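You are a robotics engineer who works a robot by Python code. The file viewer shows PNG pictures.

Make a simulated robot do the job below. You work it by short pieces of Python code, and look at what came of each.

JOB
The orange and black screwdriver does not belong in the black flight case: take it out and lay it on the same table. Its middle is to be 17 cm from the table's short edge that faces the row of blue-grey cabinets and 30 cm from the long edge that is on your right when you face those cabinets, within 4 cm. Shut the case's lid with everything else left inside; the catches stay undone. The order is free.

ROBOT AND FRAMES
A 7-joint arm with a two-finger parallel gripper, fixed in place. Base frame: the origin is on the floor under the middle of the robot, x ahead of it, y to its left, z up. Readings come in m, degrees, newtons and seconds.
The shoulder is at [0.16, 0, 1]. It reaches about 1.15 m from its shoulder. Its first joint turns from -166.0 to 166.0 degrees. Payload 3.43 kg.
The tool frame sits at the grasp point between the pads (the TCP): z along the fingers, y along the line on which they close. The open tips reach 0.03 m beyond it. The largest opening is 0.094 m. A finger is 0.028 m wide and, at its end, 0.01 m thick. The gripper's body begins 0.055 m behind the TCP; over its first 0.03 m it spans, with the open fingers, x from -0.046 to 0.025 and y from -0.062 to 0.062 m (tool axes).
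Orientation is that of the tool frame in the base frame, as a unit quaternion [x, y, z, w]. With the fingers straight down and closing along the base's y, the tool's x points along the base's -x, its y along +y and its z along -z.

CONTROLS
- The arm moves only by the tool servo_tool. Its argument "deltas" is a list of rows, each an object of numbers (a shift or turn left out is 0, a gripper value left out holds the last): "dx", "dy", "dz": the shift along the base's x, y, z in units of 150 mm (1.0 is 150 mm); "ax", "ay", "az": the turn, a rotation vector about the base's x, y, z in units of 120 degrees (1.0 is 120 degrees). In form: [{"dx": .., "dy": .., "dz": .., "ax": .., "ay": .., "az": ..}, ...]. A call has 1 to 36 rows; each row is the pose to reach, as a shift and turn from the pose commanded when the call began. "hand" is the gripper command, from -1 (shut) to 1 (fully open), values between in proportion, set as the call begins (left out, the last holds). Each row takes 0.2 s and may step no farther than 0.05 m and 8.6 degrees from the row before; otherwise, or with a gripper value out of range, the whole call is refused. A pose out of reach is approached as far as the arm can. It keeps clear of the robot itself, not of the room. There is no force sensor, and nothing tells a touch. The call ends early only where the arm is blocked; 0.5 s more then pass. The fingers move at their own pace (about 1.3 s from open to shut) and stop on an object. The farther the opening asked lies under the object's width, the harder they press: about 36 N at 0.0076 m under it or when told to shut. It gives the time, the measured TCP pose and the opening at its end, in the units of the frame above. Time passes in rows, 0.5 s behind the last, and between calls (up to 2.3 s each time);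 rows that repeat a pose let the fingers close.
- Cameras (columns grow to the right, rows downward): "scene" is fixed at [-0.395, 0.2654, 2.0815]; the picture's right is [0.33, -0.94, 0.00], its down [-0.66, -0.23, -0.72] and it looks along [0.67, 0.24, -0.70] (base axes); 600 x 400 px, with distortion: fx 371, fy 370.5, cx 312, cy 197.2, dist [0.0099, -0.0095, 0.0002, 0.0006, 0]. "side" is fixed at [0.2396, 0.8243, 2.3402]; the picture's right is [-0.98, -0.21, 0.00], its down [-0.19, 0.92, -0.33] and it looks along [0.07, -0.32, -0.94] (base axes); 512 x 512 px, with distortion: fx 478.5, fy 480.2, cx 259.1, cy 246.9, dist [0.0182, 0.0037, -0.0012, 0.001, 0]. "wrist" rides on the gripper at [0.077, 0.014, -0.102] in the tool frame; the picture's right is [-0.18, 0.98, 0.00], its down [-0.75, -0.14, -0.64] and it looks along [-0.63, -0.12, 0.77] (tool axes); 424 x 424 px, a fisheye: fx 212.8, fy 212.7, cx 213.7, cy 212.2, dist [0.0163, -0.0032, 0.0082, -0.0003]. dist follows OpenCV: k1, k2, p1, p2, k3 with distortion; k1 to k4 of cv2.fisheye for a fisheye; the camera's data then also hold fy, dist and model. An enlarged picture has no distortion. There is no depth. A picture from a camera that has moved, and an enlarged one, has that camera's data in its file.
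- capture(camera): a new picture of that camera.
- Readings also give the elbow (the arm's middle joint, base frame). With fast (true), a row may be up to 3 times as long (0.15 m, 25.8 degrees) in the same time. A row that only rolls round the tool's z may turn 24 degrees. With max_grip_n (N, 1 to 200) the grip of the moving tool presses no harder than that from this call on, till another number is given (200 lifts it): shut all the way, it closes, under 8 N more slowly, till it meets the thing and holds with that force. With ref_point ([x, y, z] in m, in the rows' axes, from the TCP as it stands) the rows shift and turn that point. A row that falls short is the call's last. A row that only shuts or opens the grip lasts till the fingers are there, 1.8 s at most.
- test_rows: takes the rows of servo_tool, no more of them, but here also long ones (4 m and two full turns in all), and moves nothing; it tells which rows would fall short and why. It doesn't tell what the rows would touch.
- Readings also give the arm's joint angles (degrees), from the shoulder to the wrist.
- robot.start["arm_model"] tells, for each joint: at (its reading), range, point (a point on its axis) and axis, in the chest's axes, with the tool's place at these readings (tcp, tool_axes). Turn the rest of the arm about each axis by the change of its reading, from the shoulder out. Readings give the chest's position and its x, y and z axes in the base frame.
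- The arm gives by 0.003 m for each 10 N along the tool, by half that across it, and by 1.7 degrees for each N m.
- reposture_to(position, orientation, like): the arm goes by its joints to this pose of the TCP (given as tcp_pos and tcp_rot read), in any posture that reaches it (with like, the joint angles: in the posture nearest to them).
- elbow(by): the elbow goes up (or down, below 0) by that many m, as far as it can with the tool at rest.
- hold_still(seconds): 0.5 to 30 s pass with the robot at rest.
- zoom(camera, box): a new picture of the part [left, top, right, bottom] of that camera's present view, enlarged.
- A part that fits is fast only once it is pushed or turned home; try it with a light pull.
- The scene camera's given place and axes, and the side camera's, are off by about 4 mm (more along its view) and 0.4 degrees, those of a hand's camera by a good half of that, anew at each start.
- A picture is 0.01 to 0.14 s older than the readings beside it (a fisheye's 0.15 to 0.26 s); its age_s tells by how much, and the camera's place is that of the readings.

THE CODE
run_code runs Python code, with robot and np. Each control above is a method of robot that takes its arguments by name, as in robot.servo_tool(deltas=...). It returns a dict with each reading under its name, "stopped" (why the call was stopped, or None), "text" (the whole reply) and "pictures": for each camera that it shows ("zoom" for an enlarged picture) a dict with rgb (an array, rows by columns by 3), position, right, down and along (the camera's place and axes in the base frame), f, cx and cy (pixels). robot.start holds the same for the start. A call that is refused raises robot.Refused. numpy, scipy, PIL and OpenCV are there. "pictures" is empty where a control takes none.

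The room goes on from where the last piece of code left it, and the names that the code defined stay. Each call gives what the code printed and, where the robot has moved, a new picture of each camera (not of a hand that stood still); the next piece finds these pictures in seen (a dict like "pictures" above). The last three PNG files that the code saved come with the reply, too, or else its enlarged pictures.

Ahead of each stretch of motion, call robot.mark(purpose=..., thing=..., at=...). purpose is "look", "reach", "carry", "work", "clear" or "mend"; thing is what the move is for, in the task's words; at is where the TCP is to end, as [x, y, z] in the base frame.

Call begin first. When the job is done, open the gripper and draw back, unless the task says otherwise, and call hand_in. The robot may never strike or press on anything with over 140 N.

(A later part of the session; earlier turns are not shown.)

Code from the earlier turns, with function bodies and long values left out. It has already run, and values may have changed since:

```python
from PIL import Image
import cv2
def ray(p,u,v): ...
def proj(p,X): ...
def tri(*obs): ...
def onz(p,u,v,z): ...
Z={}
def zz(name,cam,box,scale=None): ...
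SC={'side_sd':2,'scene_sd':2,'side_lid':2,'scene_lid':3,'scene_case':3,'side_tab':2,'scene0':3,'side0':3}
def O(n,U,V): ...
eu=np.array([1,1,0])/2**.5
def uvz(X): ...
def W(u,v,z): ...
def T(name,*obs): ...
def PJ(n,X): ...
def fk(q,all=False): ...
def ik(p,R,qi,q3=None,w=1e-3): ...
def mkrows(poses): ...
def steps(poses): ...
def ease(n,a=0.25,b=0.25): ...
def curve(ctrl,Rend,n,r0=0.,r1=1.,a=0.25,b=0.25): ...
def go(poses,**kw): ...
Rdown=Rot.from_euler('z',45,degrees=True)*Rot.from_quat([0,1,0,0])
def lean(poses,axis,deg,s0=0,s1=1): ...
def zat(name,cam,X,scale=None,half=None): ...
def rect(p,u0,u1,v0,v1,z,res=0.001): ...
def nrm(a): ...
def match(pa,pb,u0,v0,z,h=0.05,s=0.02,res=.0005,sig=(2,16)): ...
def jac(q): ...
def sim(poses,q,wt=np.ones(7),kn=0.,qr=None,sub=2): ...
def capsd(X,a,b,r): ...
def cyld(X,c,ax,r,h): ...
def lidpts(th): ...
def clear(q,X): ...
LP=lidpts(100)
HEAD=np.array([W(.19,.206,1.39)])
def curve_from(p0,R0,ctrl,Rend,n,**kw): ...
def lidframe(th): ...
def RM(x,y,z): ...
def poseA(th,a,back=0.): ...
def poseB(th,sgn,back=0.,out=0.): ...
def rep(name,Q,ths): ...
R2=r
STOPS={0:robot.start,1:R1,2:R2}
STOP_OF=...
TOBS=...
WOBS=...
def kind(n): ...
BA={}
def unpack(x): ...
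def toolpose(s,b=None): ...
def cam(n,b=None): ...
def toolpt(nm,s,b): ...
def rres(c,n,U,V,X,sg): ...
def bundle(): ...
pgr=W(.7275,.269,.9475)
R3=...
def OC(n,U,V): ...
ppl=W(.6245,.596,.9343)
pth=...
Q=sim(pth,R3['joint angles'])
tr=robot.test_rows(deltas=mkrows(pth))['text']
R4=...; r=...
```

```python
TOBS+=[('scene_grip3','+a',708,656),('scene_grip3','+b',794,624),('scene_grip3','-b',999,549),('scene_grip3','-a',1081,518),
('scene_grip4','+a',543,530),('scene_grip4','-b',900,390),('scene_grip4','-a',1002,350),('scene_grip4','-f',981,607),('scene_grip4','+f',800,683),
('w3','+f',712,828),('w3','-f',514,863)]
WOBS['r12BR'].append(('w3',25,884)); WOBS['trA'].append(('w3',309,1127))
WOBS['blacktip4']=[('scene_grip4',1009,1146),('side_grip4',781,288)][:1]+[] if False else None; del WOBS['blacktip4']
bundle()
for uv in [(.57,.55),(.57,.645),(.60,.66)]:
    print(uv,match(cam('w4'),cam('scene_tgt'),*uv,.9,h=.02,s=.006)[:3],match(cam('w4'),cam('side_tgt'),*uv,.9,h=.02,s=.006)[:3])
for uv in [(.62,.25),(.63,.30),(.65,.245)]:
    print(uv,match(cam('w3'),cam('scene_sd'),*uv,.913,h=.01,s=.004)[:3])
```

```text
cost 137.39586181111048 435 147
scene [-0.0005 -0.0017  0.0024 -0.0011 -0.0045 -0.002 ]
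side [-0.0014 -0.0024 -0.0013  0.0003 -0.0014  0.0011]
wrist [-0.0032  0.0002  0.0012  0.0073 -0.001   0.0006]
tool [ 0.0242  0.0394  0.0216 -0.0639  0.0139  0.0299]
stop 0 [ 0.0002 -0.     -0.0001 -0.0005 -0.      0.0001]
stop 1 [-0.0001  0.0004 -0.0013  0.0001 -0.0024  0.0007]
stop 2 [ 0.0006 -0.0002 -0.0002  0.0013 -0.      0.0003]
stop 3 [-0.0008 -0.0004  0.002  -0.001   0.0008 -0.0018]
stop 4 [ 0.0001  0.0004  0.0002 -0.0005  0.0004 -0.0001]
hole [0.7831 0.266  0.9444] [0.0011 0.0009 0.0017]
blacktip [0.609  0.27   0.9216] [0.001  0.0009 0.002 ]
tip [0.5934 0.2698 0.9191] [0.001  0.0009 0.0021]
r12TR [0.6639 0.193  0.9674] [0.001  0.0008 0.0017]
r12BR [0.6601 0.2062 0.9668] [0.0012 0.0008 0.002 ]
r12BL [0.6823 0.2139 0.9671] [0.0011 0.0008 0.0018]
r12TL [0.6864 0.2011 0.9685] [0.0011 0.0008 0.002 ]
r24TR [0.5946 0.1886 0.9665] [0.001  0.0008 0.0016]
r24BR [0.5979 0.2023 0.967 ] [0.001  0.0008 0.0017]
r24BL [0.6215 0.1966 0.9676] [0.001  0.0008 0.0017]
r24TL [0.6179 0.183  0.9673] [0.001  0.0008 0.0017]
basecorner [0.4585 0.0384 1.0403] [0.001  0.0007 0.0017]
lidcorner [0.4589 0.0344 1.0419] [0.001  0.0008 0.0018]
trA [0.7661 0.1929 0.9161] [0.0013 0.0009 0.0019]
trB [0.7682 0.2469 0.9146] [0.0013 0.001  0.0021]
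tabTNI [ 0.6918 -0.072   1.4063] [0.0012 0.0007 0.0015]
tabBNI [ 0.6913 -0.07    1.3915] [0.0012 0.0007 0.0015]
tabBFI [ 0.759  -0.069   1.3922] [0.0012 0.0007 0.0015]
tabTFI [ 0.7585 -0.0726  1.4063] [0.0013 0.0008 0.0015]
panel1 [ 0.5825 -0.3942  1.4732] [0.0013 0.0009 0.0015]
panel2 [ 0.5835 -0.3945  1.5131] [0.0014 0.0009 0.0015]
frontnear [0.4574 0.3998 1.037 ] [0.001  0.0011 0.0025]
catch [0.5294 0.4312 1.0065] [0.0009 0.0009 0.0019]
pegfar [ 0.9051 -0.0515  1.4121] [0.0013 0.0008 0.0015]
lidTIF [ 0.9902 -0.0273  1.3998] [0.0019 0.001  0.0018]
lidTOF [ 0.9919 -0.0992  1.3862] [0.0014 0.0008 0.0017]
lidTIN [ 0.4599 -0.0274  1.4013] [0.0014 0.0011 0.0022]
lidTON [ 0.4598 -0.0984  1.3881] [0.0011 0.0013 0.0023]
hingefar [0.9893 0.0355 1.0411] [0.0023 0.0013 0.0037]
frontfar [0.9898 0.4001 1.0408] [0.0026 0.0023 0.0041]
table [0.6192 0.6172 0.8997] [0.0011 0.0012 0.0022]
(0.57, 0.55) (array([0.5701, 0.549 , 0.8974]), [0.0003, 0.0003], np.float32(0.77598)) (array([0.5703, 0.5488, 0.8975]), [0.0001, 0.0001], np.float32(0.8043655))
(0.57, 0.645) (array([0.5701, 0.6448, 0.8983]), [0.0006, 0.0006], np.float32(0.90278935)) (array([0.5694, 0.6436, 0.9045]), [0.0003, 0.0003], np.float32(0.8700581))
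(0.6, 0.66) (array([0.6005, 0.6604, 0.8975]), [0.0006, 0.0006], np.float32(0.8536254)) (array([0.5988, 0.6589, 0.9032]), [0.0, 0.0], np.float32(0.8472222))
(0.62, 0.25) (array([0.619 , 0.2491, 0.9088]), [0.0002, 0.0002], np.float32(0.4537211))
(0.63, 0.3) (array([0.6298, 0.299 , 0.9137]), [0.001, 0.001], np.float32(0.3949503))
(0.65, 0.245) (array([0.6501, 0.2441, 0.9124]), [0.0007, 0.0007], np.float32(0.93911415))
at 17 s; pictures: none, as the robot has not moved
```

```python
WOBS['trA'].pop(); bundle()
HV,HZ=0.0365,1.040; TABU=.725
def poseB(th,out=0.,gam=8.,rc=.3665,nc=.033):
    rr,nn=lidframe(th); g=np.radians(gam); z=-np.cos(g)*nn-np.sin(g)*rr; x=np.cos(g)*rr-np.sin(g)*nn; y=np.cross(z,x)
    corner=W(TABU,HV,HZ)+(rc+out)*rr+nc*nn
    return corner+.014*x-.03*z,RM(x,y,z)
def boxd(X,p,R,lo,hi):
    L=R.inv().apply(X-p); d=np.maximum(np.maximum(np.array(lo)-L,L-np.array(hi)),0); return np.linalg.norm(d,axis=1).min()
def toolclear(p,R,X): return min(boxd(X,p,R,[-.014,-.062,-.055],[.014,.062,.03]),boxd(X,p,R,[-.046,-.065,-.13],[.03,.065,-.055]),boxd(X,p,R,[.03,-.005,-.135],[.11,.035,-.085]))
LP=lidpts(100)
pup=ppl+[0,0,.09]
s_up=[(ppl,Rdown)]*2+curve([pup],Rdown,4,a=.5,b=.3)
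qup=sim(s_up,R4['joint angles'])[-1]
pe,Re=poseB(100,.04); print(uvz(pe),np.degrees((Re*Rdown.inv()).magnitude()))
cands={'a':[W(.625,.57,1.16),W(.63,.36,1.42),W(.66,.06,1.54),W(.71,-.09,1.52),pe],
'b':[W(.625,.55,1.16),W(.62,.33,1.42),W(.64,.06,1.53),W(.70,-.08,1.51),pe],
'c':[W(.63,.55,1.16),W(.66,.33,1.42),W(.70,.06,1.53),W(.72,-.08,1.51),pe]}
for k,c in cands.items():
  for r0 in (0,.2):
    s3=curve_from(pup,Rdown,c,Re,28,r0=r0,a=.15,b=.35); Q=sim(s3,qup); rep(k+' app',Q,[100]*99); print('  tool',min(toolclear(p,R,LP) for p,R in s3),'maxdq',np.abs(np.diff(Q,axis=0)).max(0).round())
    ths=np.linspace(100,0,21); Q=sim([poseB(t) for t in ths],Q[-1]); rep('  arc',Q,ths)
```

```text
cost 135.83532173917 432 147
scene [-0.0002 -0.0014  0.0027 -0.0014 -0.0042 -0.0021]
side [-0.0013 -0.0024 -0.0014  0.0001 -0.0013  0.0011]
wrist [-0.0033  0.0002  0.0013  0.0074 -0.0009  0.0004]
tool [ 0.0242  0.0394  0.0216 -0.0639  0.0139  0.0299]
stop 0 [ 0.0002 -0.     -0.0001 -0.0005 -0.      0.0001]
stop 1 [-0.0002  0.0004 -0.0013 -0.0001 -0.0022  0.0005]
stop 2 [ 0.0005 -0.0003 -0.0002  0.0009  0.0003  0.    ]
stop 3 [-0.0007 -0.0002  0.0018 -0.0004  0.0003 -0.0009]
stop 4 [ 0.0001  0.0003  0.0002 -0.0005  0.0004 -0.0001]
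hole [0.783  0.2659 0.9443] [0.0011 0.0009 0.0017]
blacktip [0.6088 0.27   0.9216] [0.001  0.0009 0.002 ]
tip [0.5933 0.2698 0.9191] [0.001  0.0009 0.0021]
r12TR [0.6638 0.193  0.9674] [0.001  0.0008 0.0017]
r12BR [0.6601 0.2061 0.9668] [0.0012 0.0008 0.0021]
r12BL [0.6822 0.2139 0.9671] [0.0011 0.0008 0.0018]
r12TL [0.6863 0.201  0.9685] [0.0011 0.0008 0.002 ]
r24TR [0.5945 0.1886 0.9665] [0.001  0.0008 0.0017]
r24BR [0.5978 0.2023 0.967 ] [0.001  0.0008 0.0017]
r24BL [0.6214 0.1966 0.9676] [0.001  0.0008 0.0017]
r24TL [0.6178 0.183  0.9673] [0.001  0.0008 0.0018]
basecorner [0.4584 0.0384 1.0404] [0.001  0.0008 0.0017]
lidcorner [0.4589 0.0344 1.0419] [0.001  0.0008 0.0018]
trA [0.7661 0.1925 0.915 ] [0.0014 0.0009 0.0022]
trB [0.7681 0.2469 0.9146] [0.0013 0.001  0.0021]
tabTNI [ 0.6918 -0.072   1.4063] [0.0012 0.0007 0.0015]
tabBNI [ 0.6913 -0.0699  1.3915] [0.0012 0.0007 0.0015]
tabBFI [ 0.759  -0.069   1.3922] [0.0012 0.0007 0.0015]
tabTFI [ 0.7585 -0.0726  1.4063] [0.0013 0.0008 0.0015]
panel1 [ 0.5825 -0.3942  1.4732] [0.0013 0.0009 0.0015]
panel2 [ 0.5835 -0.3945  1.5131] [0.0014 0.0009 0.0015]
frontnear [0.4573 0.3998 1.037 ] [0.001  0.0011 0.0024]
catch [0.5293 0.4312 1.0065] [0.0009 0.001  0.0019]
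pegfar [ 0.9051 -0.0515  1.412 ] [0.0013 0.0008 0.0015]
lidTIF [ 0.9902 -0.0273  1.3997] [0.0019 0.001  0.0018]
lidTOF [ 0.9919 -0.0993  1.386 ] [0.0014 0.0008 0.0017]
lidTIN [ 0.4599 -0.0273  1.4014] [0.0014 0.0011 0.0022]
lidTON [ 0.4598 -0.0984  1.3882] [0.0011 0.0013 0.0023]
hingefar [0.9893 0.0354 1.0409] [0.0023 0.0013 0.0037]
frontfar [0.9898 0.4001 1.0407] [0.0026 0.0023 0.0041]
table [0.6191 0.6172 0.8998] [0.0011 0.0012 0.0022]
[ 0.725  -0.0971  1.4475] 121.16134060310317
a app lid ('elbow', 0.055) 11 head 0.108 end [-33.  18.  -7.  80.  92. 109.  82.] margins [ 63.  64. 140.  41.  72.   6.  85.]
  tool 0.03961376023555448 maxdq [4. 3. 1. 2. 6. 2. 2.]
  arc lid ('wrist', 0.063) 0 head 0.118 end [-94.  46. -14.  51.   4.  88. 128.] margins [ 70.  72. 133.  49.  74.   7.  44.]
a app lid ('elbow', 0.051) 12 head 0.09 end [-34.  18.  -8.  80.  92. 109.  82.] margins [ 63.  64. 139.  39.  72.   5.  86.]
  tool 0.03961376023555448 maxdq [5. 3. 1. 3. 7. 3. 3.]
  arc lid ('wrist', 0.063) 0 head 0.116 end [-94.  46. -15.  51.   5.  88. 128.] margins [ 70.  72. 132.  49.  74.   6.  44.]
b app lid ('elbow', 0.064) 10 head 0.102 end [-35.  18. -10.  80.  92. 110.  82.] margins [ 63.  64. 137.  42.  72.   5.  87.]
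  tool 0.03961376023555448 maxdq [4. 3. 2. 2. 5. 2. 2.]
  arc lid ('wrist', 0.063) 0 head 0.112 end [-95.  47. -17.  51.   6.  88. 127.] margins [ 69.  71. 130.  49.  73.   6.  45.]
b app lid ('elbow', 0.07) 11 head 0.08 end [-37.  18. -12.  80.  93. 110.  82.] margins [ 63.  64. 135.  42.  71.   4.  88.]
  tool 0.03961376023555448 maxdq [4. 3. 1. 3. 7. 2. 3.]
  arc lid ('wrist', 0.063) 0 head 0.108 end [-96.  47. -19.  51.   7.  88. 126.] margins [ 68.  71. 128.  49.  73.   5.  46.]
c app lid ('elbow', 0.036) 11 head 0.109 end [-31.  18.  -4.  80.  91. 108.  82.] margins [ 63.  64. 143.  42.  73.   7.  86.]
  tool 0.03961376023555448 maxdq [4. 3. 1. 2. 5. 2. 2.]
  arc lid ('wrist', 0.063) 0 head 0.124 end [-93.  46. -11.  51.   2.  88. 129.] margins [ 71.  72. 136.  49.  75.   7.  43.]
c app lid ('elbow', 0.032) 12 head 0.09 end [-31.  18.  -5.  80.  91. 108.  82.] margins [ 63.  64. 142.  42.  73.   6.  86.]
  tool 0.03961376023555448 maxdq [5. 2. 1. 3. 7. 2. 3.]
  arc lid ('wrist', 0.063) 0 head 0.123 end [-93.  46. -12.  51.   2.  88. 129.] margins [ 71.  72. 135.  49.  75.   7.  43.]
at 17 s; pictures: none, as the robot has not moved
```

```python
WOBS['r12BR'].pop()
robot.mark(purpose='clear',thing='orange and black screwdriver',at=[float(x) for x in pup])
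r=go(s_up,hand=1)
if r['stopped'] is None:
    s3=curve([W(.625,.555,1.16),W(.622,.335,1.42),W(.645,.06,1.53),W(.705,-.082,1.51),pe],Re,26,a=.15,b=.35); print(steps(s3))
    Q=sim(s3,r['joint angles']); rep('app',Q,[100]*99)
    tr=robot.test_rows(deltas=mkrows(s3))['text']; print(tr)
    if 'every row is in reach' in tr and min(min(clear(q,LP).values()) for q in Q)>.045:
        robot.mark(purpose='reach',thing="the case's lid (its lift tab)",at=[float(x) for x in poseB(100)[0]])
        r=go(s3); R5=r; STOPS[5]=r
        zz('w5','wrist',[110,60,320,270],3); SC['w5']=3; STOP_OF['w5']=5
        zat('scene_grip5','scene',pe+[0,0,-.02],scale=3); STOP_OF['scene_grip5']=5
        zat('side_grip5','side',pe+[0,-.03,-.02],half=50); STOP_OF['side_grip5']=5
```

```text
t: 19.4
tcp_pos: [0.0216, 0.8626, 1.0244]
tcp_rot: [-0.382, 0.924, 0.001, 0.0]
gripper_width: 0.0936
joint angles: [-100.5, 54.4, -3.8, 44.2, 3.2, 81.4, 52.8]
elbow: [0.0847, 0.4219, 1.2527]
joints allow a turn about the tool's z of: [130.0, -240.0]
chest position: [0.1613, 0.0007, 0.9979]
chest axes: [[1.0, 0.0, -0.0002], [0.0, 1.0, -0.0001], [0.0002, 0.0001, 1.0]]
stopped None uvz [0.6252 0.5947 1.0244] err [ 0.0014 -0.0004  0.0001] ang [ 0.1059  0.0439 -0.0776] elbow uvz [0.3582 0.2384 1.2527]
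(np.float64(0.044866387264759465), np.float64(7.107563012176326))
app lid ('elbow', 0.063) 9 head 0.104 end [-35.  18.  -9.  80.  92. 110.  82.] margins [ 64.  64. 138.  42.  72.   5.  87.]
every row is in reach
t: 25.0
tcp_pos: [0.5818, 0.444, 1.4482]
tcp_rot: [-0.267, -0.643, -0.276, 0.663]
gripper_width: 0.0936
joint angles: [-34.6, 18.4, -9.3, 79.5, 92.3, 109.6, 82.4]
elbow: [0.3277, 0.1054, 1.4568]
joints allow a turn about the tool's z of: [90.0, -250.0]
chest position: [0.1617, 0.0007, 0.9978]
chest axes: [[1.0, 0.0, -0.0006], [0.0, 1.0, -0.0001], [0.0006, 0.0001, 1.0]]
stopped None uvz [ 0.7254 -0.0974  1.4482] err [ 0.0005 -0.      0.0007] ang [-0.1225 -0.1944 -0.1534] elbow uvz [ 0.3062 -0.1572  1.4568]
w5 (424, 424, 3) {'position': array([0.6652, 0.38  , 1.5216]), 'right': array([ 0.6923,  0.698 , -0.1829]), 'down': array([ 0.3351, -0.5356, -0.7751]), 'along': array([-0.639 ,  0.4753, -0.6048]), 'f': 322.9, 'cx': 208.5, 'cy': 316.9, 'age_s': 0.206}
at 25 s; pictures: scene, wrist, side, w5.png, scene_grip5.png, side_grip5.png
```

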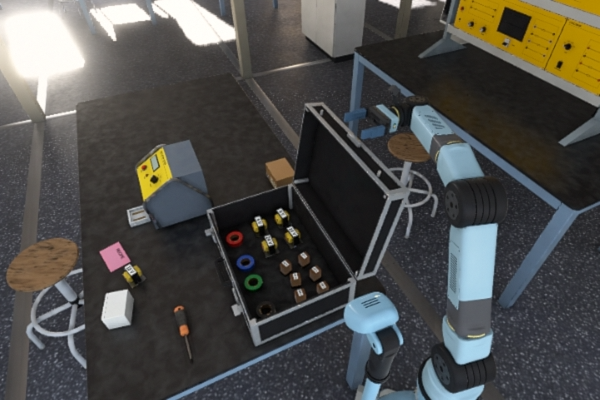

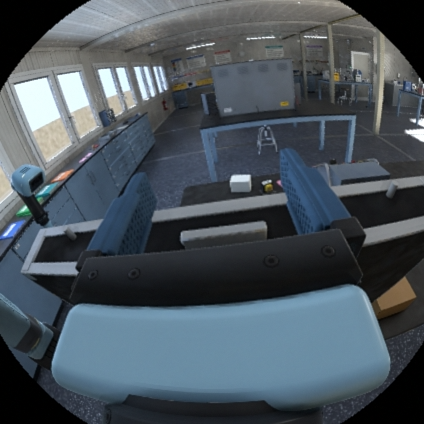

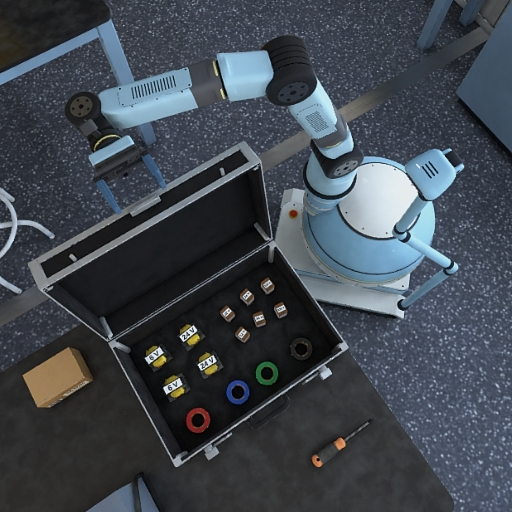

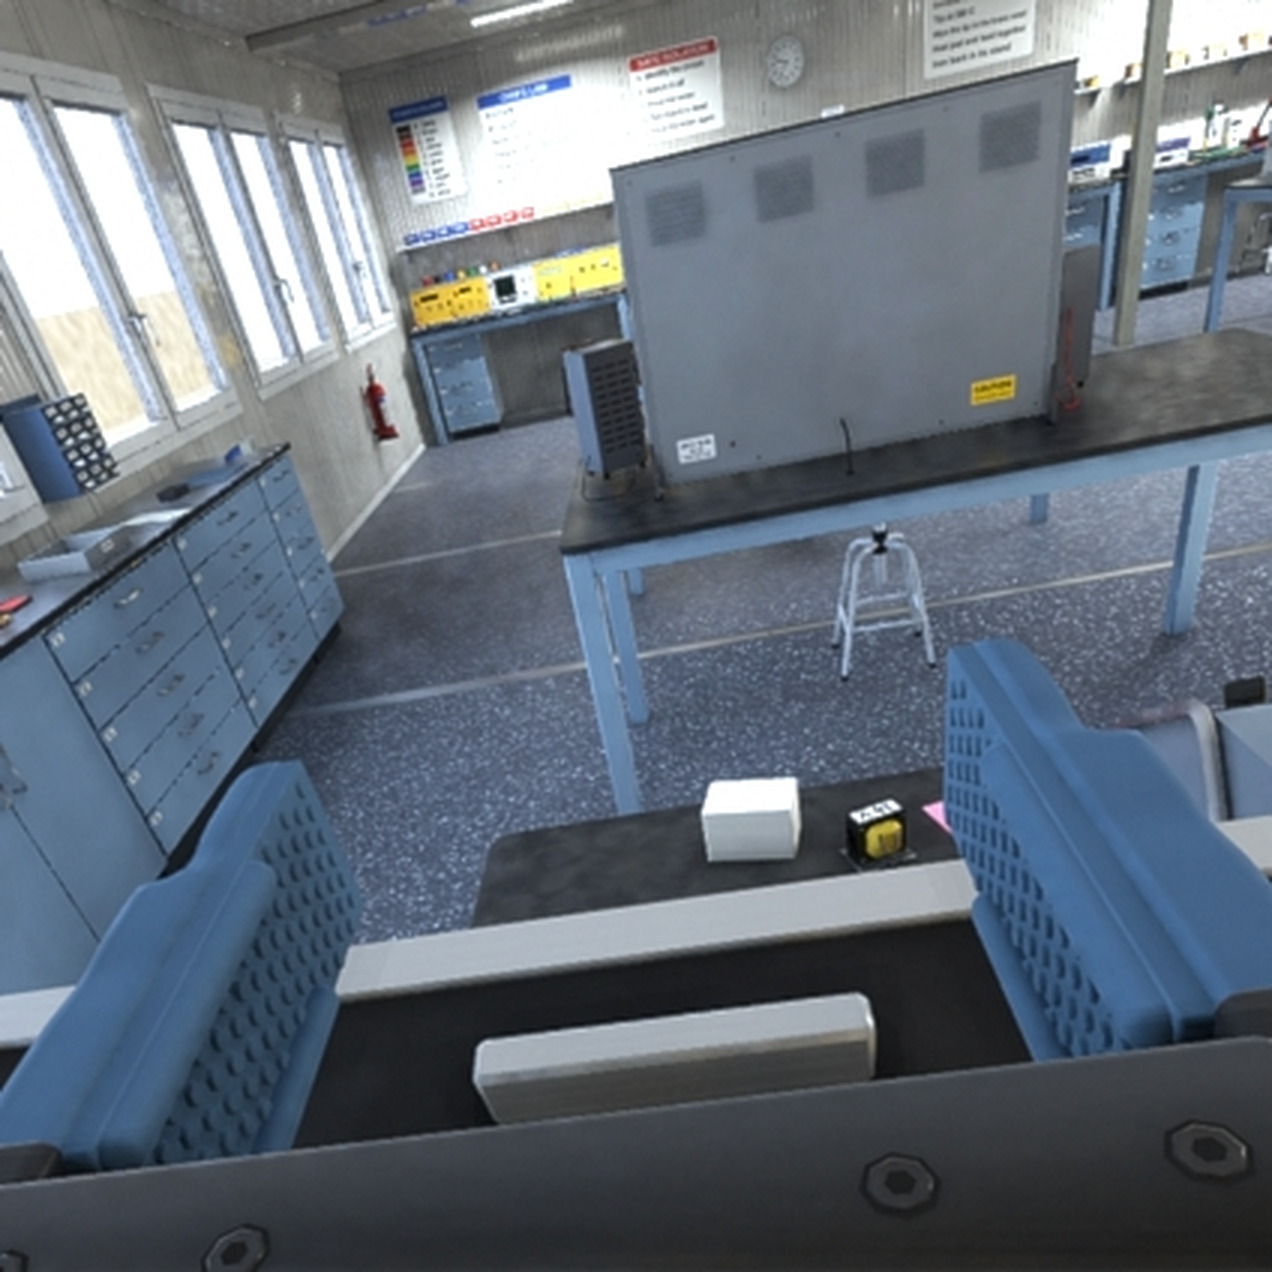

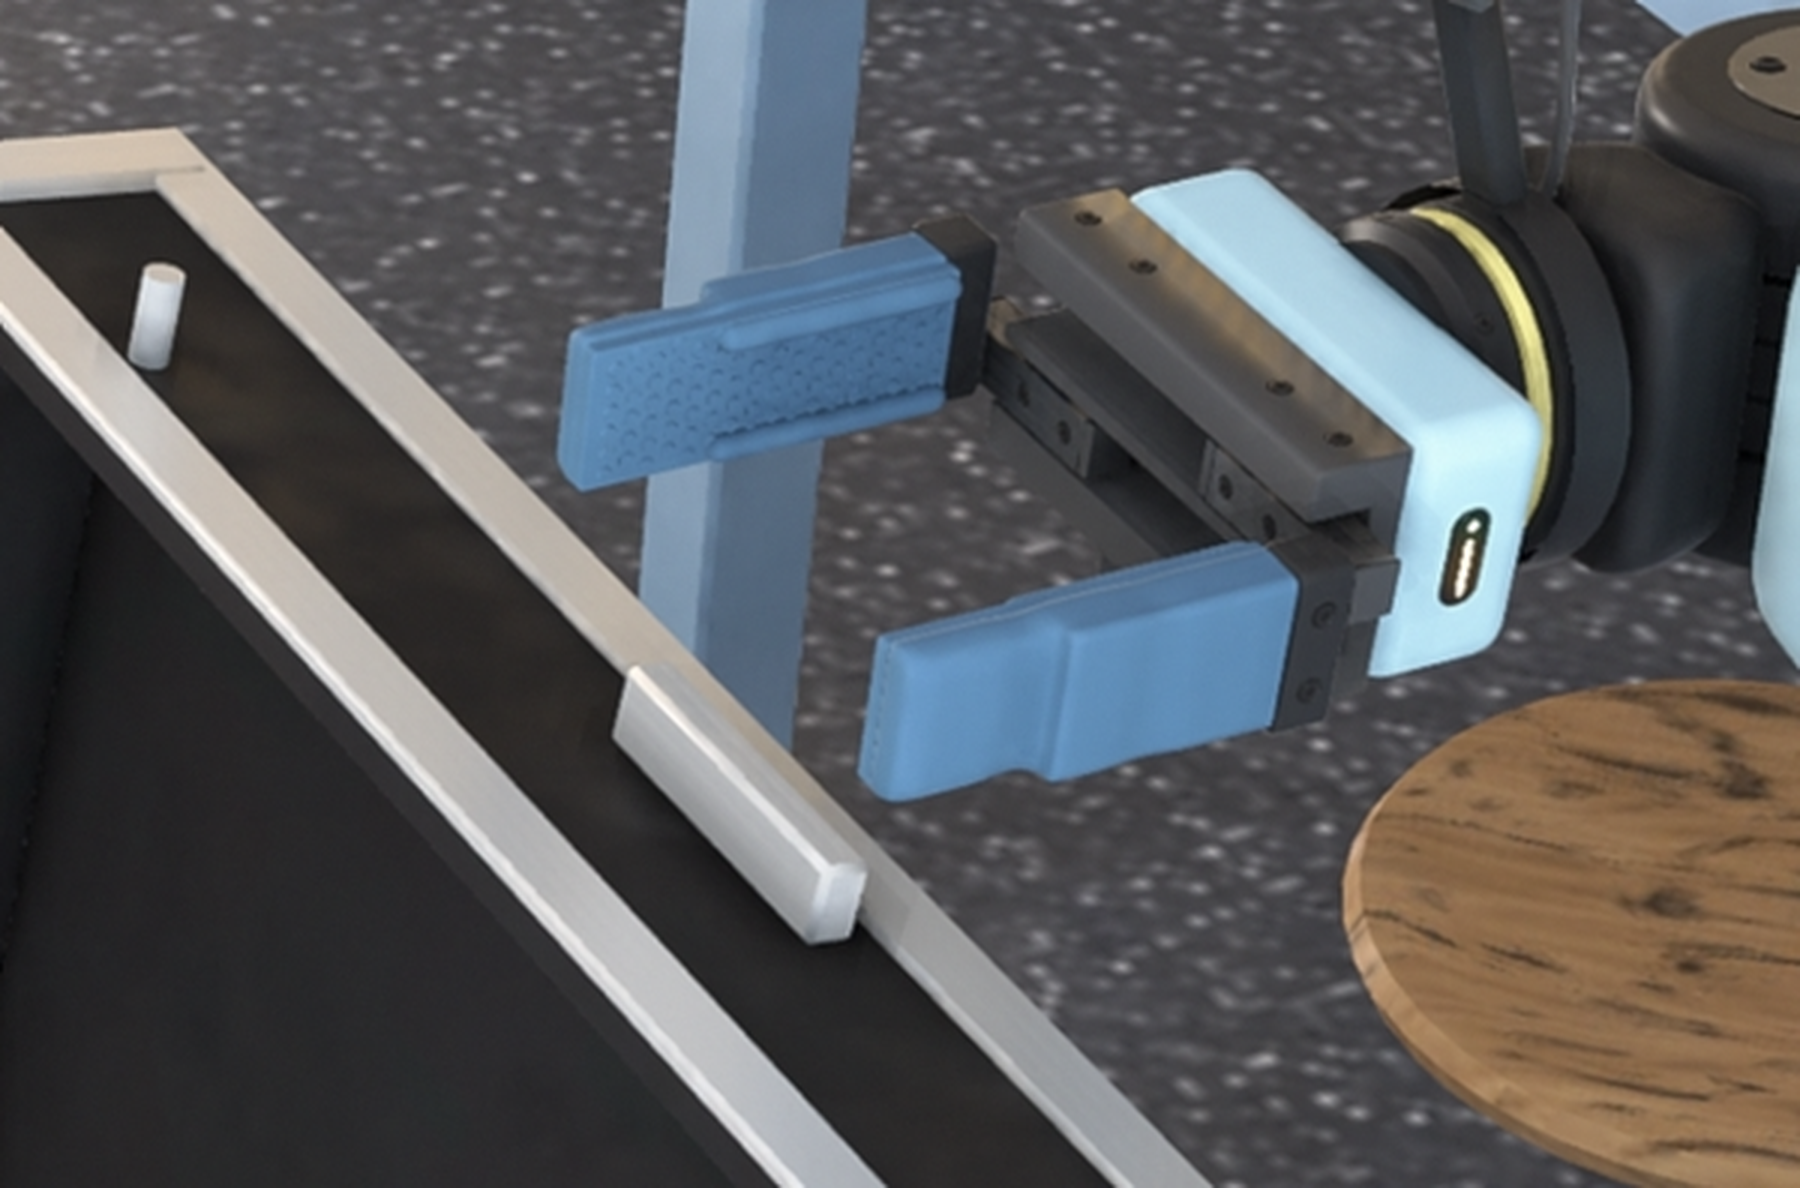

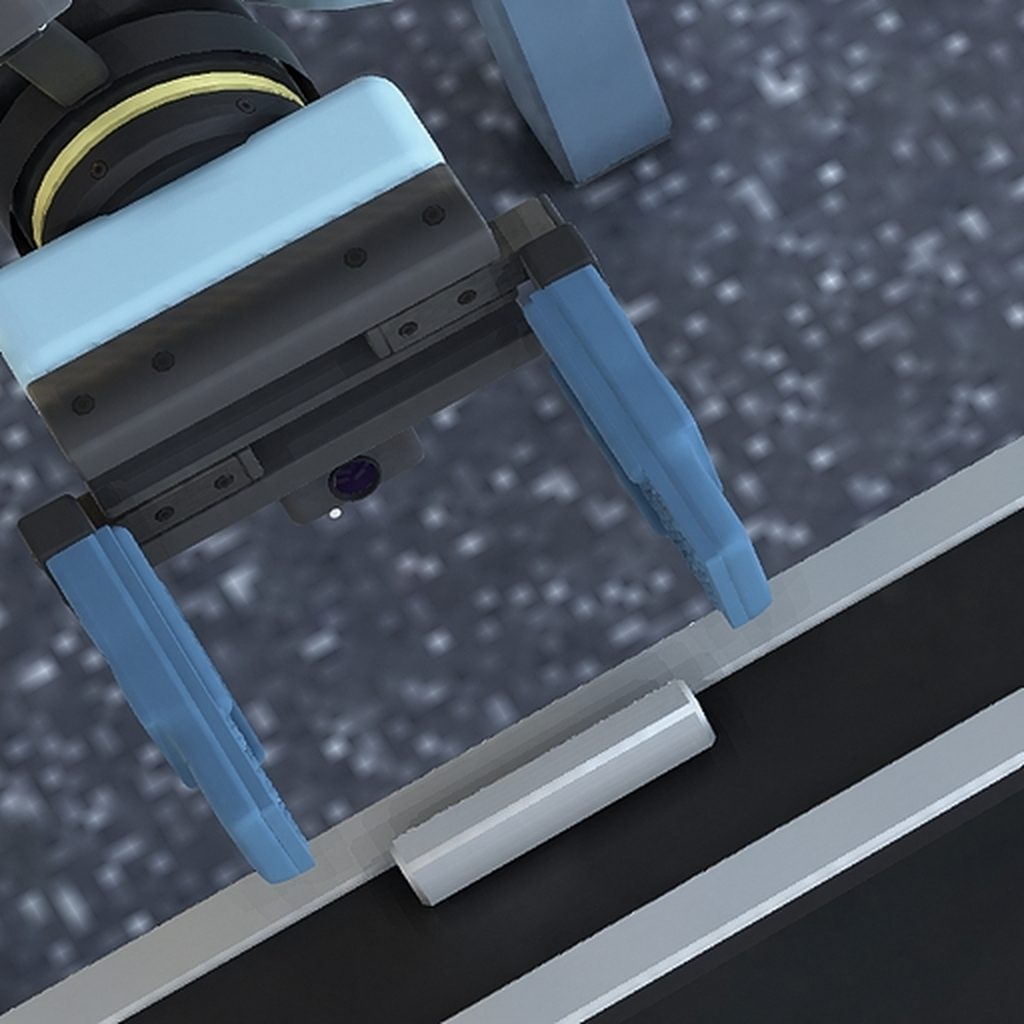

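```python
TOBS+=[('scene_grip5','+a',1087,218),('scene_grip5','+b',1143,265),('scene_grip5','-b',1280,386),('scene_grip5','-a',1339,439),
('side_grip5','+a',83,404),('side_grip5','+b',163,360),('side_grip5','-b',355,257),('side_grip5','-a',434,214),('w5','+b',900,1181),('w5','+a',1207,1149),('w5','-b',236,1252)]
WOBS['tabTNI']+=[('w5',484,1041)]; WOBS['tabTFI']+=[('w5',858,993)]
bundle()
b=BA['b']
for n,nm,U,V in TOBS:
    e=(proj(cam(n),toolpt(nm,STOP_OF[n],b))+.5)*SC[n]-.5-[U,V]
    if np.linalg.norm(e)>5: print(n,nm,e)
for k in WOBS:
    for n,U,V in WOBS[k]:
        e=(proj(cam(n),BA['P'][k])+.5)*SC[n]-.5-[U,V]
        if np.linalg.norm(e)>5: print(n,k,e)
def lidc(X,th=100):
    rr,nn=lidframe(th); d=np.array(X)-W(0,HV,HZ); return np.array([d@eu,d@rr,d@nn])
for k in ['tabTNI','tabBNI','tabTFI','tabBFI','lidTIF','lidTOF','lidTIN','lidTON','pegfar']: print(k,lidc(BA['P'][k]))
p5,Rr5=toolpose(5,b)
for nm,o in [('+f low',[('scene_grip5',583,491),('side_grip5',314,867)]),('+f up',[('scene_grip5',590,352),('side_grip5',280,806)]),('-f up',[('scene_grip5',880,637),('side_grip5',712,558)]),('-f low',[('scene_grip5',859,771),('side_grip5',733,627)]),('-f step low',[('scene_grip5',1053,781)])]:
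    if len(o)>1:
        X,e=tri(*[OC(*x) for x in o]); print(nm,Rr5.inv().apply(X-p5),lidc(X),e)
def overlay(n,pts,col=(255,0,0),fn=None):
    im=cv2.resize(Z[n]['rgb'],None,fx=SC[n],fy=SC[n],interpolation=cv2.INTER_CUBIC).copy(); c=cam(n)
    for L in pts:
        q=np.array([(proj(c,X)+.5)*SC[n]-.5 for X in L]); cv2.polylines(im,[np.round(q*8).astype(np.int32)],True,col,1,cv2.LINE_AA,3)
    Image.fromarray(im).save(fn or n+'_o.png')
def fingers(p,R,w): return [[p+R.apply([x,s*w/2,z]) for x,z in [(-.014,-.05),(-.014,.03),(.014,.03),(.014,-.05)]] for s in (1,-1)]
def lidw(u,r_,n_,th=100):
    rr,nn=lidframe(th); return W(u,HV,HZ)+r_*rr+n_*nn
def lidlines(th=100): return [[lidw(u,.3665,n_,th) for u,n_ in [(.458,0),(.992,0),(.992,.073),(.458,.073)]],[lidw(u,.380,n_,th) for u,n_ in [(.69,.042),(.76,.042),(.76,.052),(.69,.052)]]]
for n in ('w5','scene_grip5','side_grip5'): overlay(n,fingers(p5,Rr5,.0936)+lidlines())
```

```text
cost 53.72502144965394 474 153
scene [ 0.0014 -0.0006  0.0042 -0.0027 -0.0023 -0.0021]
side [-0.0007 -0.0026 -0.0019 -0.0006  0.0001  0.002 ]
wrist [-0.0027  0.0003  0.0016  0.0079  0.0006 -0.0013]
tool [ 0.0245  0.0394  0.0216 -0.0638  0.0145  0.03  ]
stop 0 [ 0.     -0.     -0.0001 -0.0006 -0.0002  0.0002]
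stop 1 [-0.0002  0.0003 -0.001  -0.0002 -0.0015  0.0002]
stop 2 [ 0.     -0.0009  0.0002  0.0005  0.0004 -0.0004]
stop 3 [ 0.0002  0.0002  0.0002 -0.0001  0.0001  0.    ]
stop 4 [-0.0001  0.0001  0.0001 -0.0003  0.0003 -0.0001]
stop 5 [ 0.0001  0.      0.0001  0.0008  0.0005 -0.0002]
hole [0.7812 0.2662 0.9448] [0.0009 0.0008 0.0014]
blacktip [0.6073 0.27   0.9226] [0.0008 0.0008 0.0018]
tip [0.5917 0.2698 0.92  ] [0.0008 0.0008 0.0019]
r12TR [0.6623 0.1932 0.9682] [0.0008 0.0007 0.0015]
r12BR [0.658  0.2062 0.9672] [0.0009 0.0007 0.0018]
r12BL [0.6806 0.2141 0.9679] [0.0009 0.0007 0.0016]
r12TL [0.6848 0.2013 0.9692] [0.0009 0.0007 0.0018]
r24TR [0.5931 0.1887 0.9674] [0.0008 0.0007 0.0014]
r24BR [0.5964 0.2024 0.9679] [0.0008 0.0007 0.0014]
r24BL [0.62   0.1968 0.9685] [0.0008 0.0007 0.0015]
r24TL [0.6164 0.1832 0.9681] [0.0008 0.0007 0.0015]
basecorner [0.4574 0.0386 1.0414] [0.0008 0.0007 0.0014]
lidcorner [0.4578 0.0346 1.0429] [0.0008 0.0007 0.0015]
trA [0.7643 0.1928 0.9157] [0.0012 0.0008 0.002 ]
trB [0.7662 0.2471 0.9153] [0.0011 0.0009 0.002 ]
tabTNI [ 0.6911 -0.0722  1.4058] [0.0007 0.0006 0.0008]
tabBNI [ 0.6906 -0.0696  1.3918] [0.0008 0.0006 0.001 ]
tabBFI [ 0.7582 -0.0686  1.3924] [0.0008 0.0006 0.001 ]
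tabTFI [ 0.7577 -0.0726  1.4059] [0.0007 0.0006 0.0008]
panel1 [ 0.5823 -0.3937  1.4734] [0.001  0.0008 0.001 ]
panel2 [ 0.5834 -0.394   1.5133] [0.001  0.0009 0.001 ]
frontnear [0.456  0.3997 1.0386] [0.0009 0.001  0.0021]
catch [0.5279 0.4311 1.008 ] [0.0008 0.0008 0.0016]
pegfar [ 0.9042 -0.0512  1.4118] [0.0009 0.0006 0.0011]
lidTIF [ 0.9892 -0.027   1.3993] [0.0016 0.0008 0.0014]
lidTOF [ 0.991  -0.0989  1.3856] [0.0011 0.0007 0.0014]
lidTIN [ 0.4596 -0.0271  1.4023] [0.0012 0.0011 0.0019]
lidTON [ 0.4595 -0.0981  1.3891] [0.0009 0.0012 0.002 ]
hingefar [0.9877 0.0358 1.0407] [0.0021 0.0012 0.0036]
frontfar [0.9878 0.4002 1.041 ] [0.0024 0.0022 0.004 ]
table [0.6172 0.6169 0.9014] [0.0009 0.0011 0.0019]
scene_grip1 +f [ 5.3582 -3.4134]
scene_grip2 +f [ 4.8805 -4.8597]
w2_scr -a [2.0368 5.8504]
w2_scr -b [1.4471 6.2546]
w2_scr +b [-1.8028  6.9104]
w2_scr +a [-2.0303  7.7815]
w2_sd +f [-8.8674  8.8218]
w2_sd -f [8.0793 3.9796]
scene_grip4 -f [-5.0475  0.0141]
scene_grip4 +f [ 4.6402 -6.4049]
w3 +f [-19.0424 -10.9026]
w3 -f [-10.5097 -13.1767]
w5 +b [  0.5442 -11.3654]
w5 +a [  7.3102 -12.3165]
w5 -b [ -6.4164 -11.9024]
scene_tabz tabTNI [5.2475 2.0677]
tabTNI [0.6911 0.3792 0.0436]
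tabBNI [0.6906 0.3649 0.0434]
tabTFI [0.7577 0.3793 0.0439]
tabBFI [0.7582 0.3653 0.0423]
lidTIF [0.9892 0.3649 0.0001]
lidTOF [0.991  0.3638 0.0733]
lidTIN [ 0.4596  0.3678 -0.0003]
lidTON [0.4595 0.3671 0.072 ]
pegfar [0.9042 0.3814 0.0218]
+f low [-0.0144  0.048   0.0296] [0.7735 0.407  0.0339] [0.0004, 0.0004]
+f up [0.0149 0.0469 0.0315] [0.7724 0.4357 0.0279] [0.0001, 0.0001]
-f up [ 0.0152 -0.0495  0.0306] [0.676  0.436  0.0285] [0.0004, 0.0004]
-f low [-0.0125 -0.0479  0.03  ] [0.6776 0.4087 0.0329] [0.0001, 0.0001]
at 25 s; pictures: w5_o.png, scene_grip5_o.png, side_grip5_o.png
```

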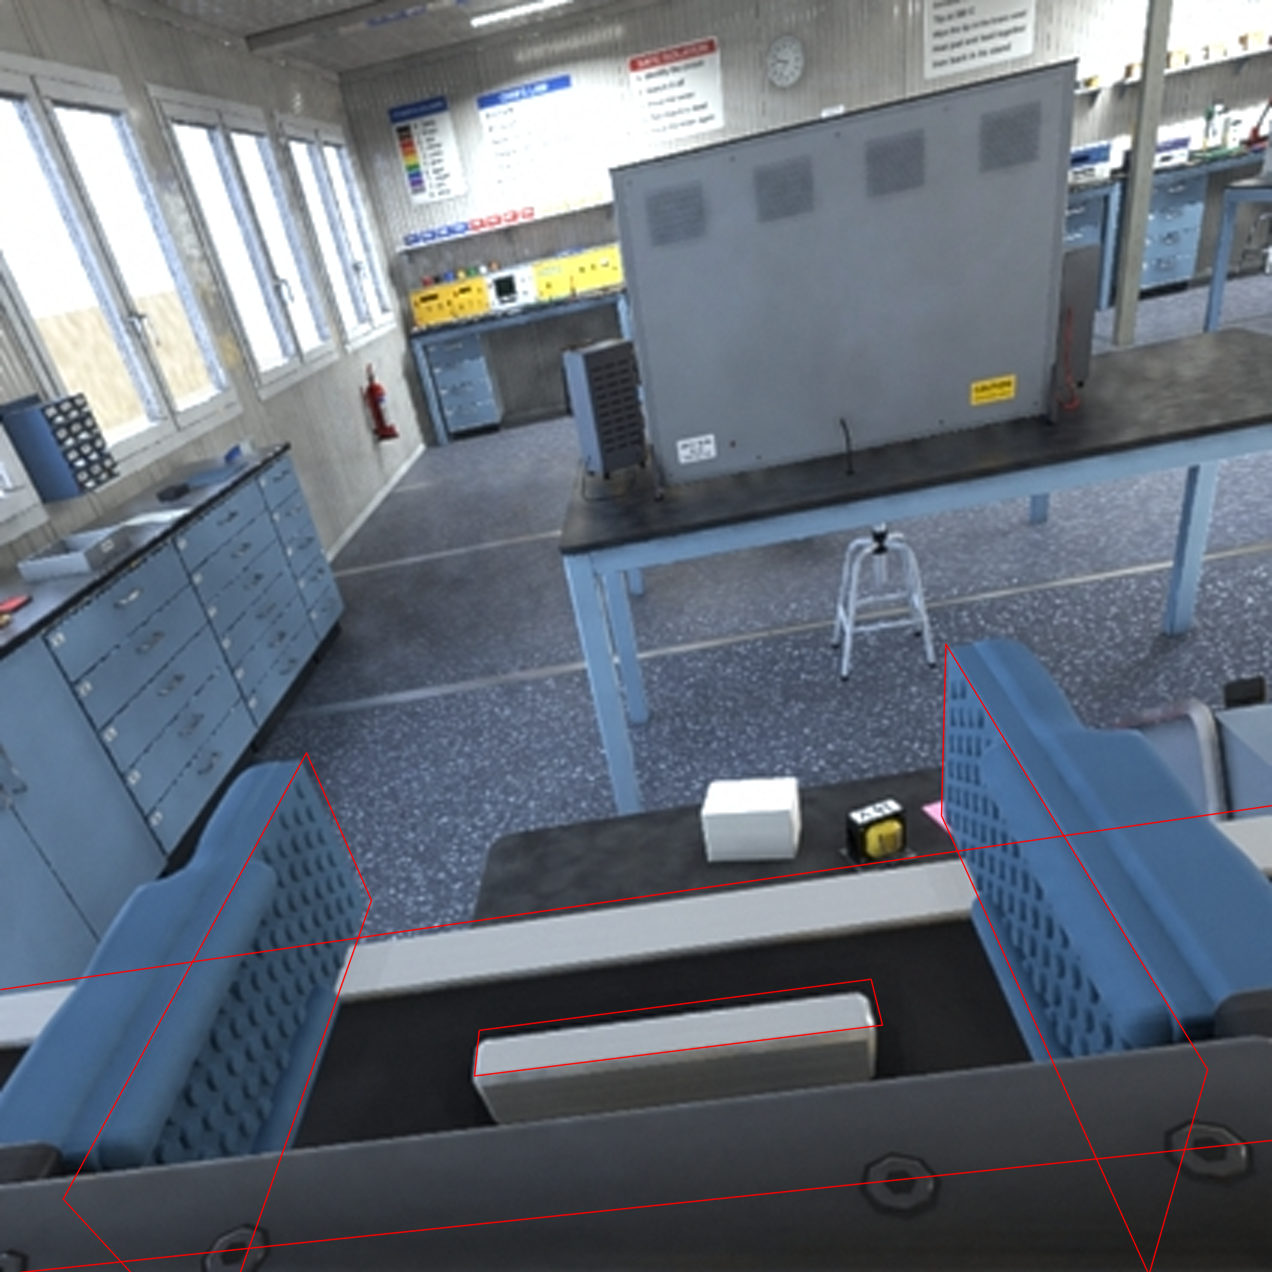

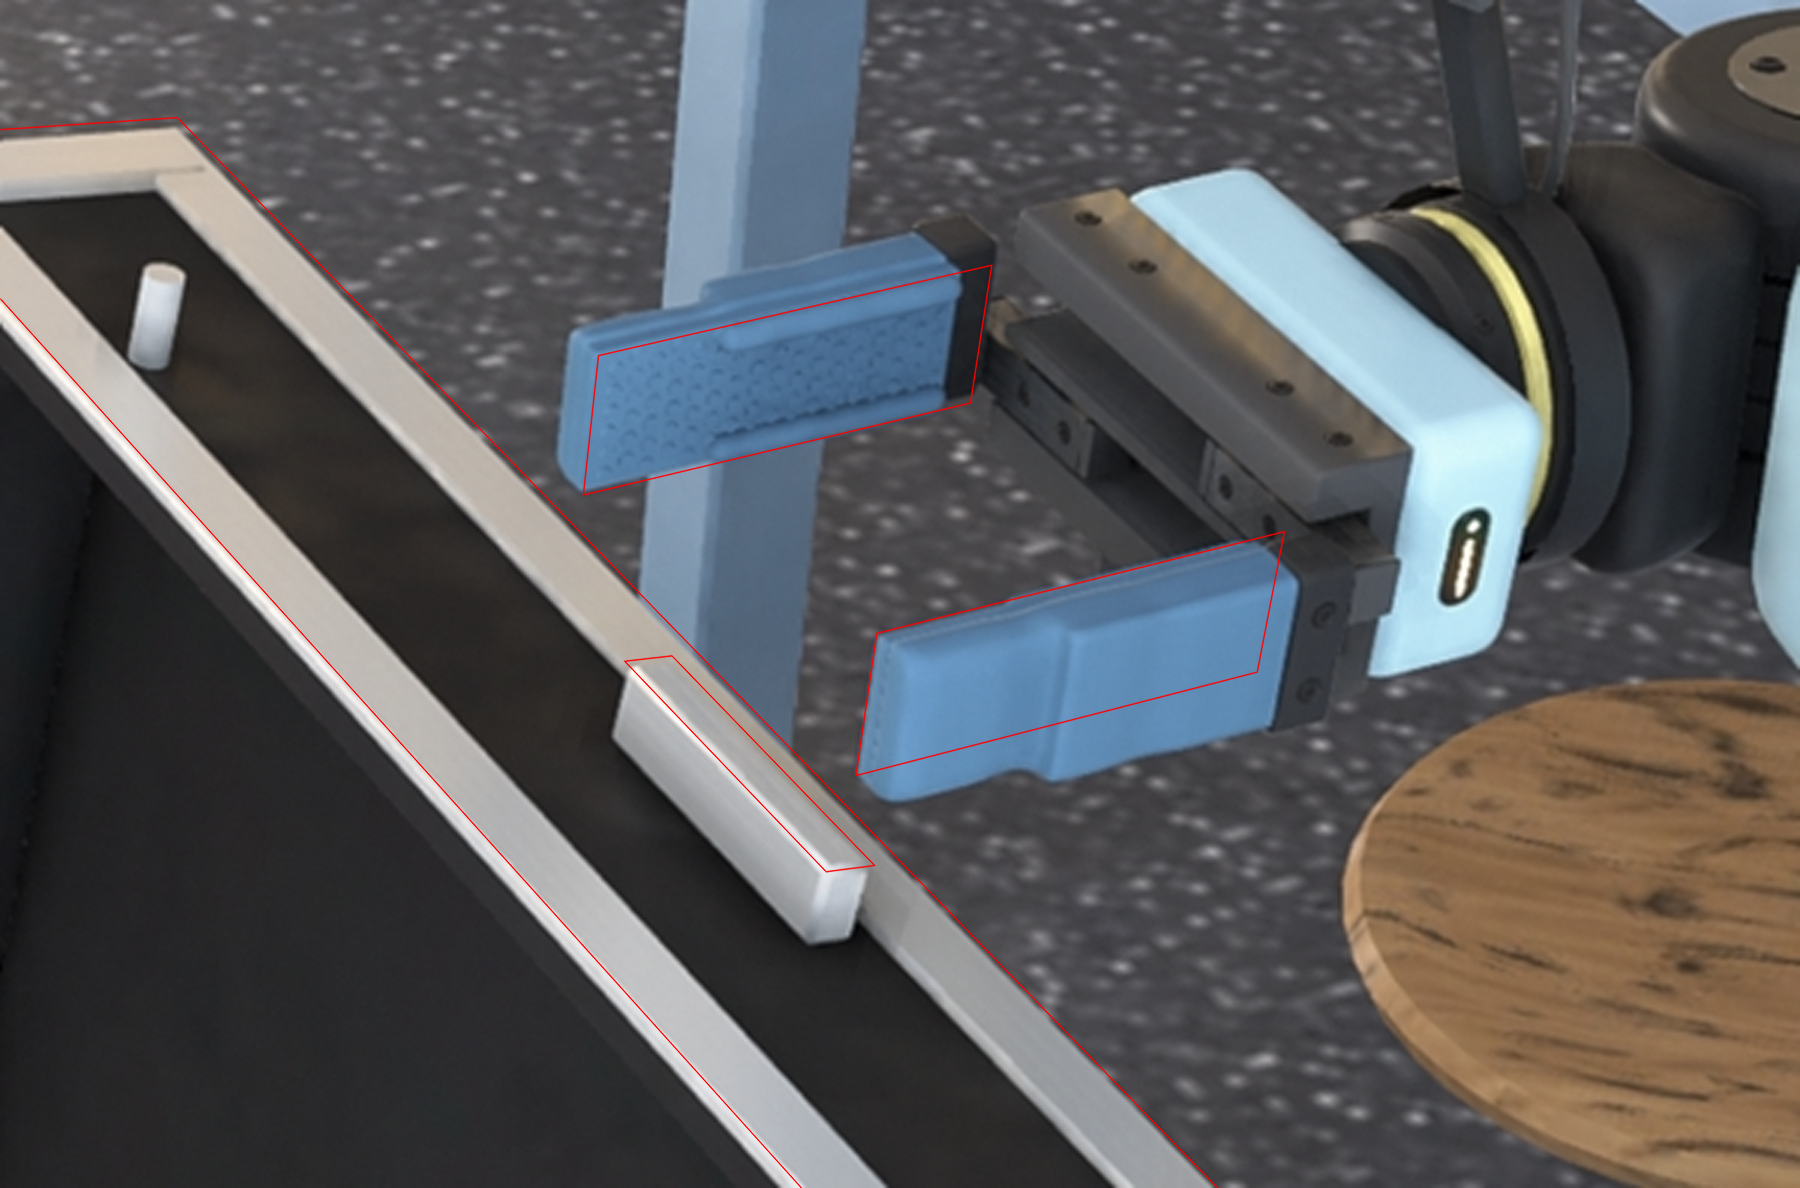

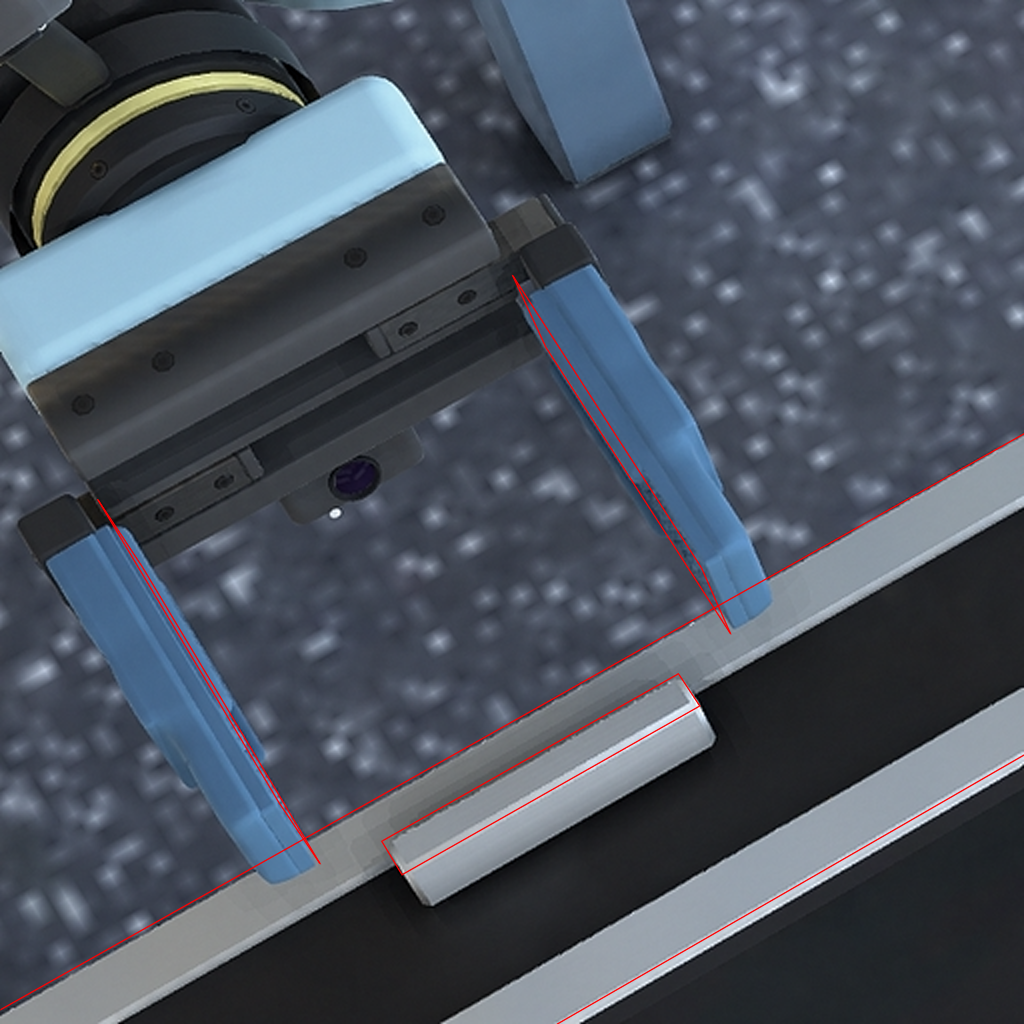

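```python
TABU=.7243
pt,Rt=poseB(100,rc=.3658)
robot.mark(purpose='reach',thing="the case's lid (its lift tab)",at=[float(x) for x in pt])
pth=curve([pt],Rt,5,a=.3,b=.6)
tr=robot.test_rows(deltas=mkrows(pth))['text']; print(tr)
if 'every row is in reach' in tr:
    r=go(pth)
    if r['stopped'] is None and np.linalg.norm(np.array(r['tcp_pos'])-pt)<.0025:
        r=go([(pt,Rt)],hand=-1,max_grip_n=36)
    R6=r; STOPS[6]=r
    zz('w6','wrist',[110,110,330,270],3); SC['w6']=3; STOP_OF['w6']=6
    zat('scene_grip6','scene',pt,scale=3); STOP_OF['scene_grip6']=6
    zat('side_grip6','side',pt); STOP_OF['side_grip6']=6
```

```text
every row is in reach
t: 26.4
tcp_pos: [0.5762, 0.4495, 1.4081]
tcp_rot: [-0.265, -0.642, -0.276, 0.664]
gripper_width: 0.0936
joint angles: [-35.0, 18.4, -8.8, 84.6, 90.5, 108.8, 77.0]
elbow: [0.3269, 0.1075, 1.4617]
joints allow a turn about the tool's z of: [90.0, -250.0]
chest position: [0.1617, 0.0006, 0.9978]
chest axes: [[1.0, 0.0, -0.0006], [0.0, 1.0, 0.0], [0.0006, 0.0, 1.0]]
stopped None uvz [ 0.7253 -0.0896  1.4081] err [0.0004 0.001  0.0006] ang [ 0.0919 -0.1079 -0.0052] elbow uvz [ 0.3072 -0.1551  1.4617]
t: 27.7
tcp_pos: [0.576, 0.4499, 1.4083]
tcp_rot: [-0.266, -0.641, -0.277, 0.664]
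gripper_width: 0.0698
joint angles: [-35.0, 18.4, -8.7, 84.6, 90.6, 108.8, 77.0]
elbow: [0.3269, 0.1075, 1.4617]
joints allow a turn about the tool's z of: [90.0, -250.0]
chest position: [0.1617, 0.0007, 0.9978]
chest axes: [[1.0, 0.0, -0.0006], [0.0, 1.0, -0.0001], [0.0006, 0.0001, 1.0]]
stopped None uvz [ 0.7254 -0.0892  1.4083] err [0.0002 0.0014 0.0008] ang [ 0.1208 -0.0306 -0.1855] elbow uvz [ 0.3072 -0.1551  1.4617]
w6 (424, 424, 3) {'position': array([0.66  , 0.3839, 1.4813]), 'right': array([ 0.6913,  0.6992, -0.1819]), 'down': array([ 0.3364, -0.5344, -0.7754]), 'along': array([-0.6394,  0.4749, -0.6047]), 'f': 343.2, 'cx': 197.1, 'cy': 258.4, 'age_s': 0.23}
at 28 s; pictures: scene, wrist, side, w6.png, scene_grip6.png, side_grip6.png
```

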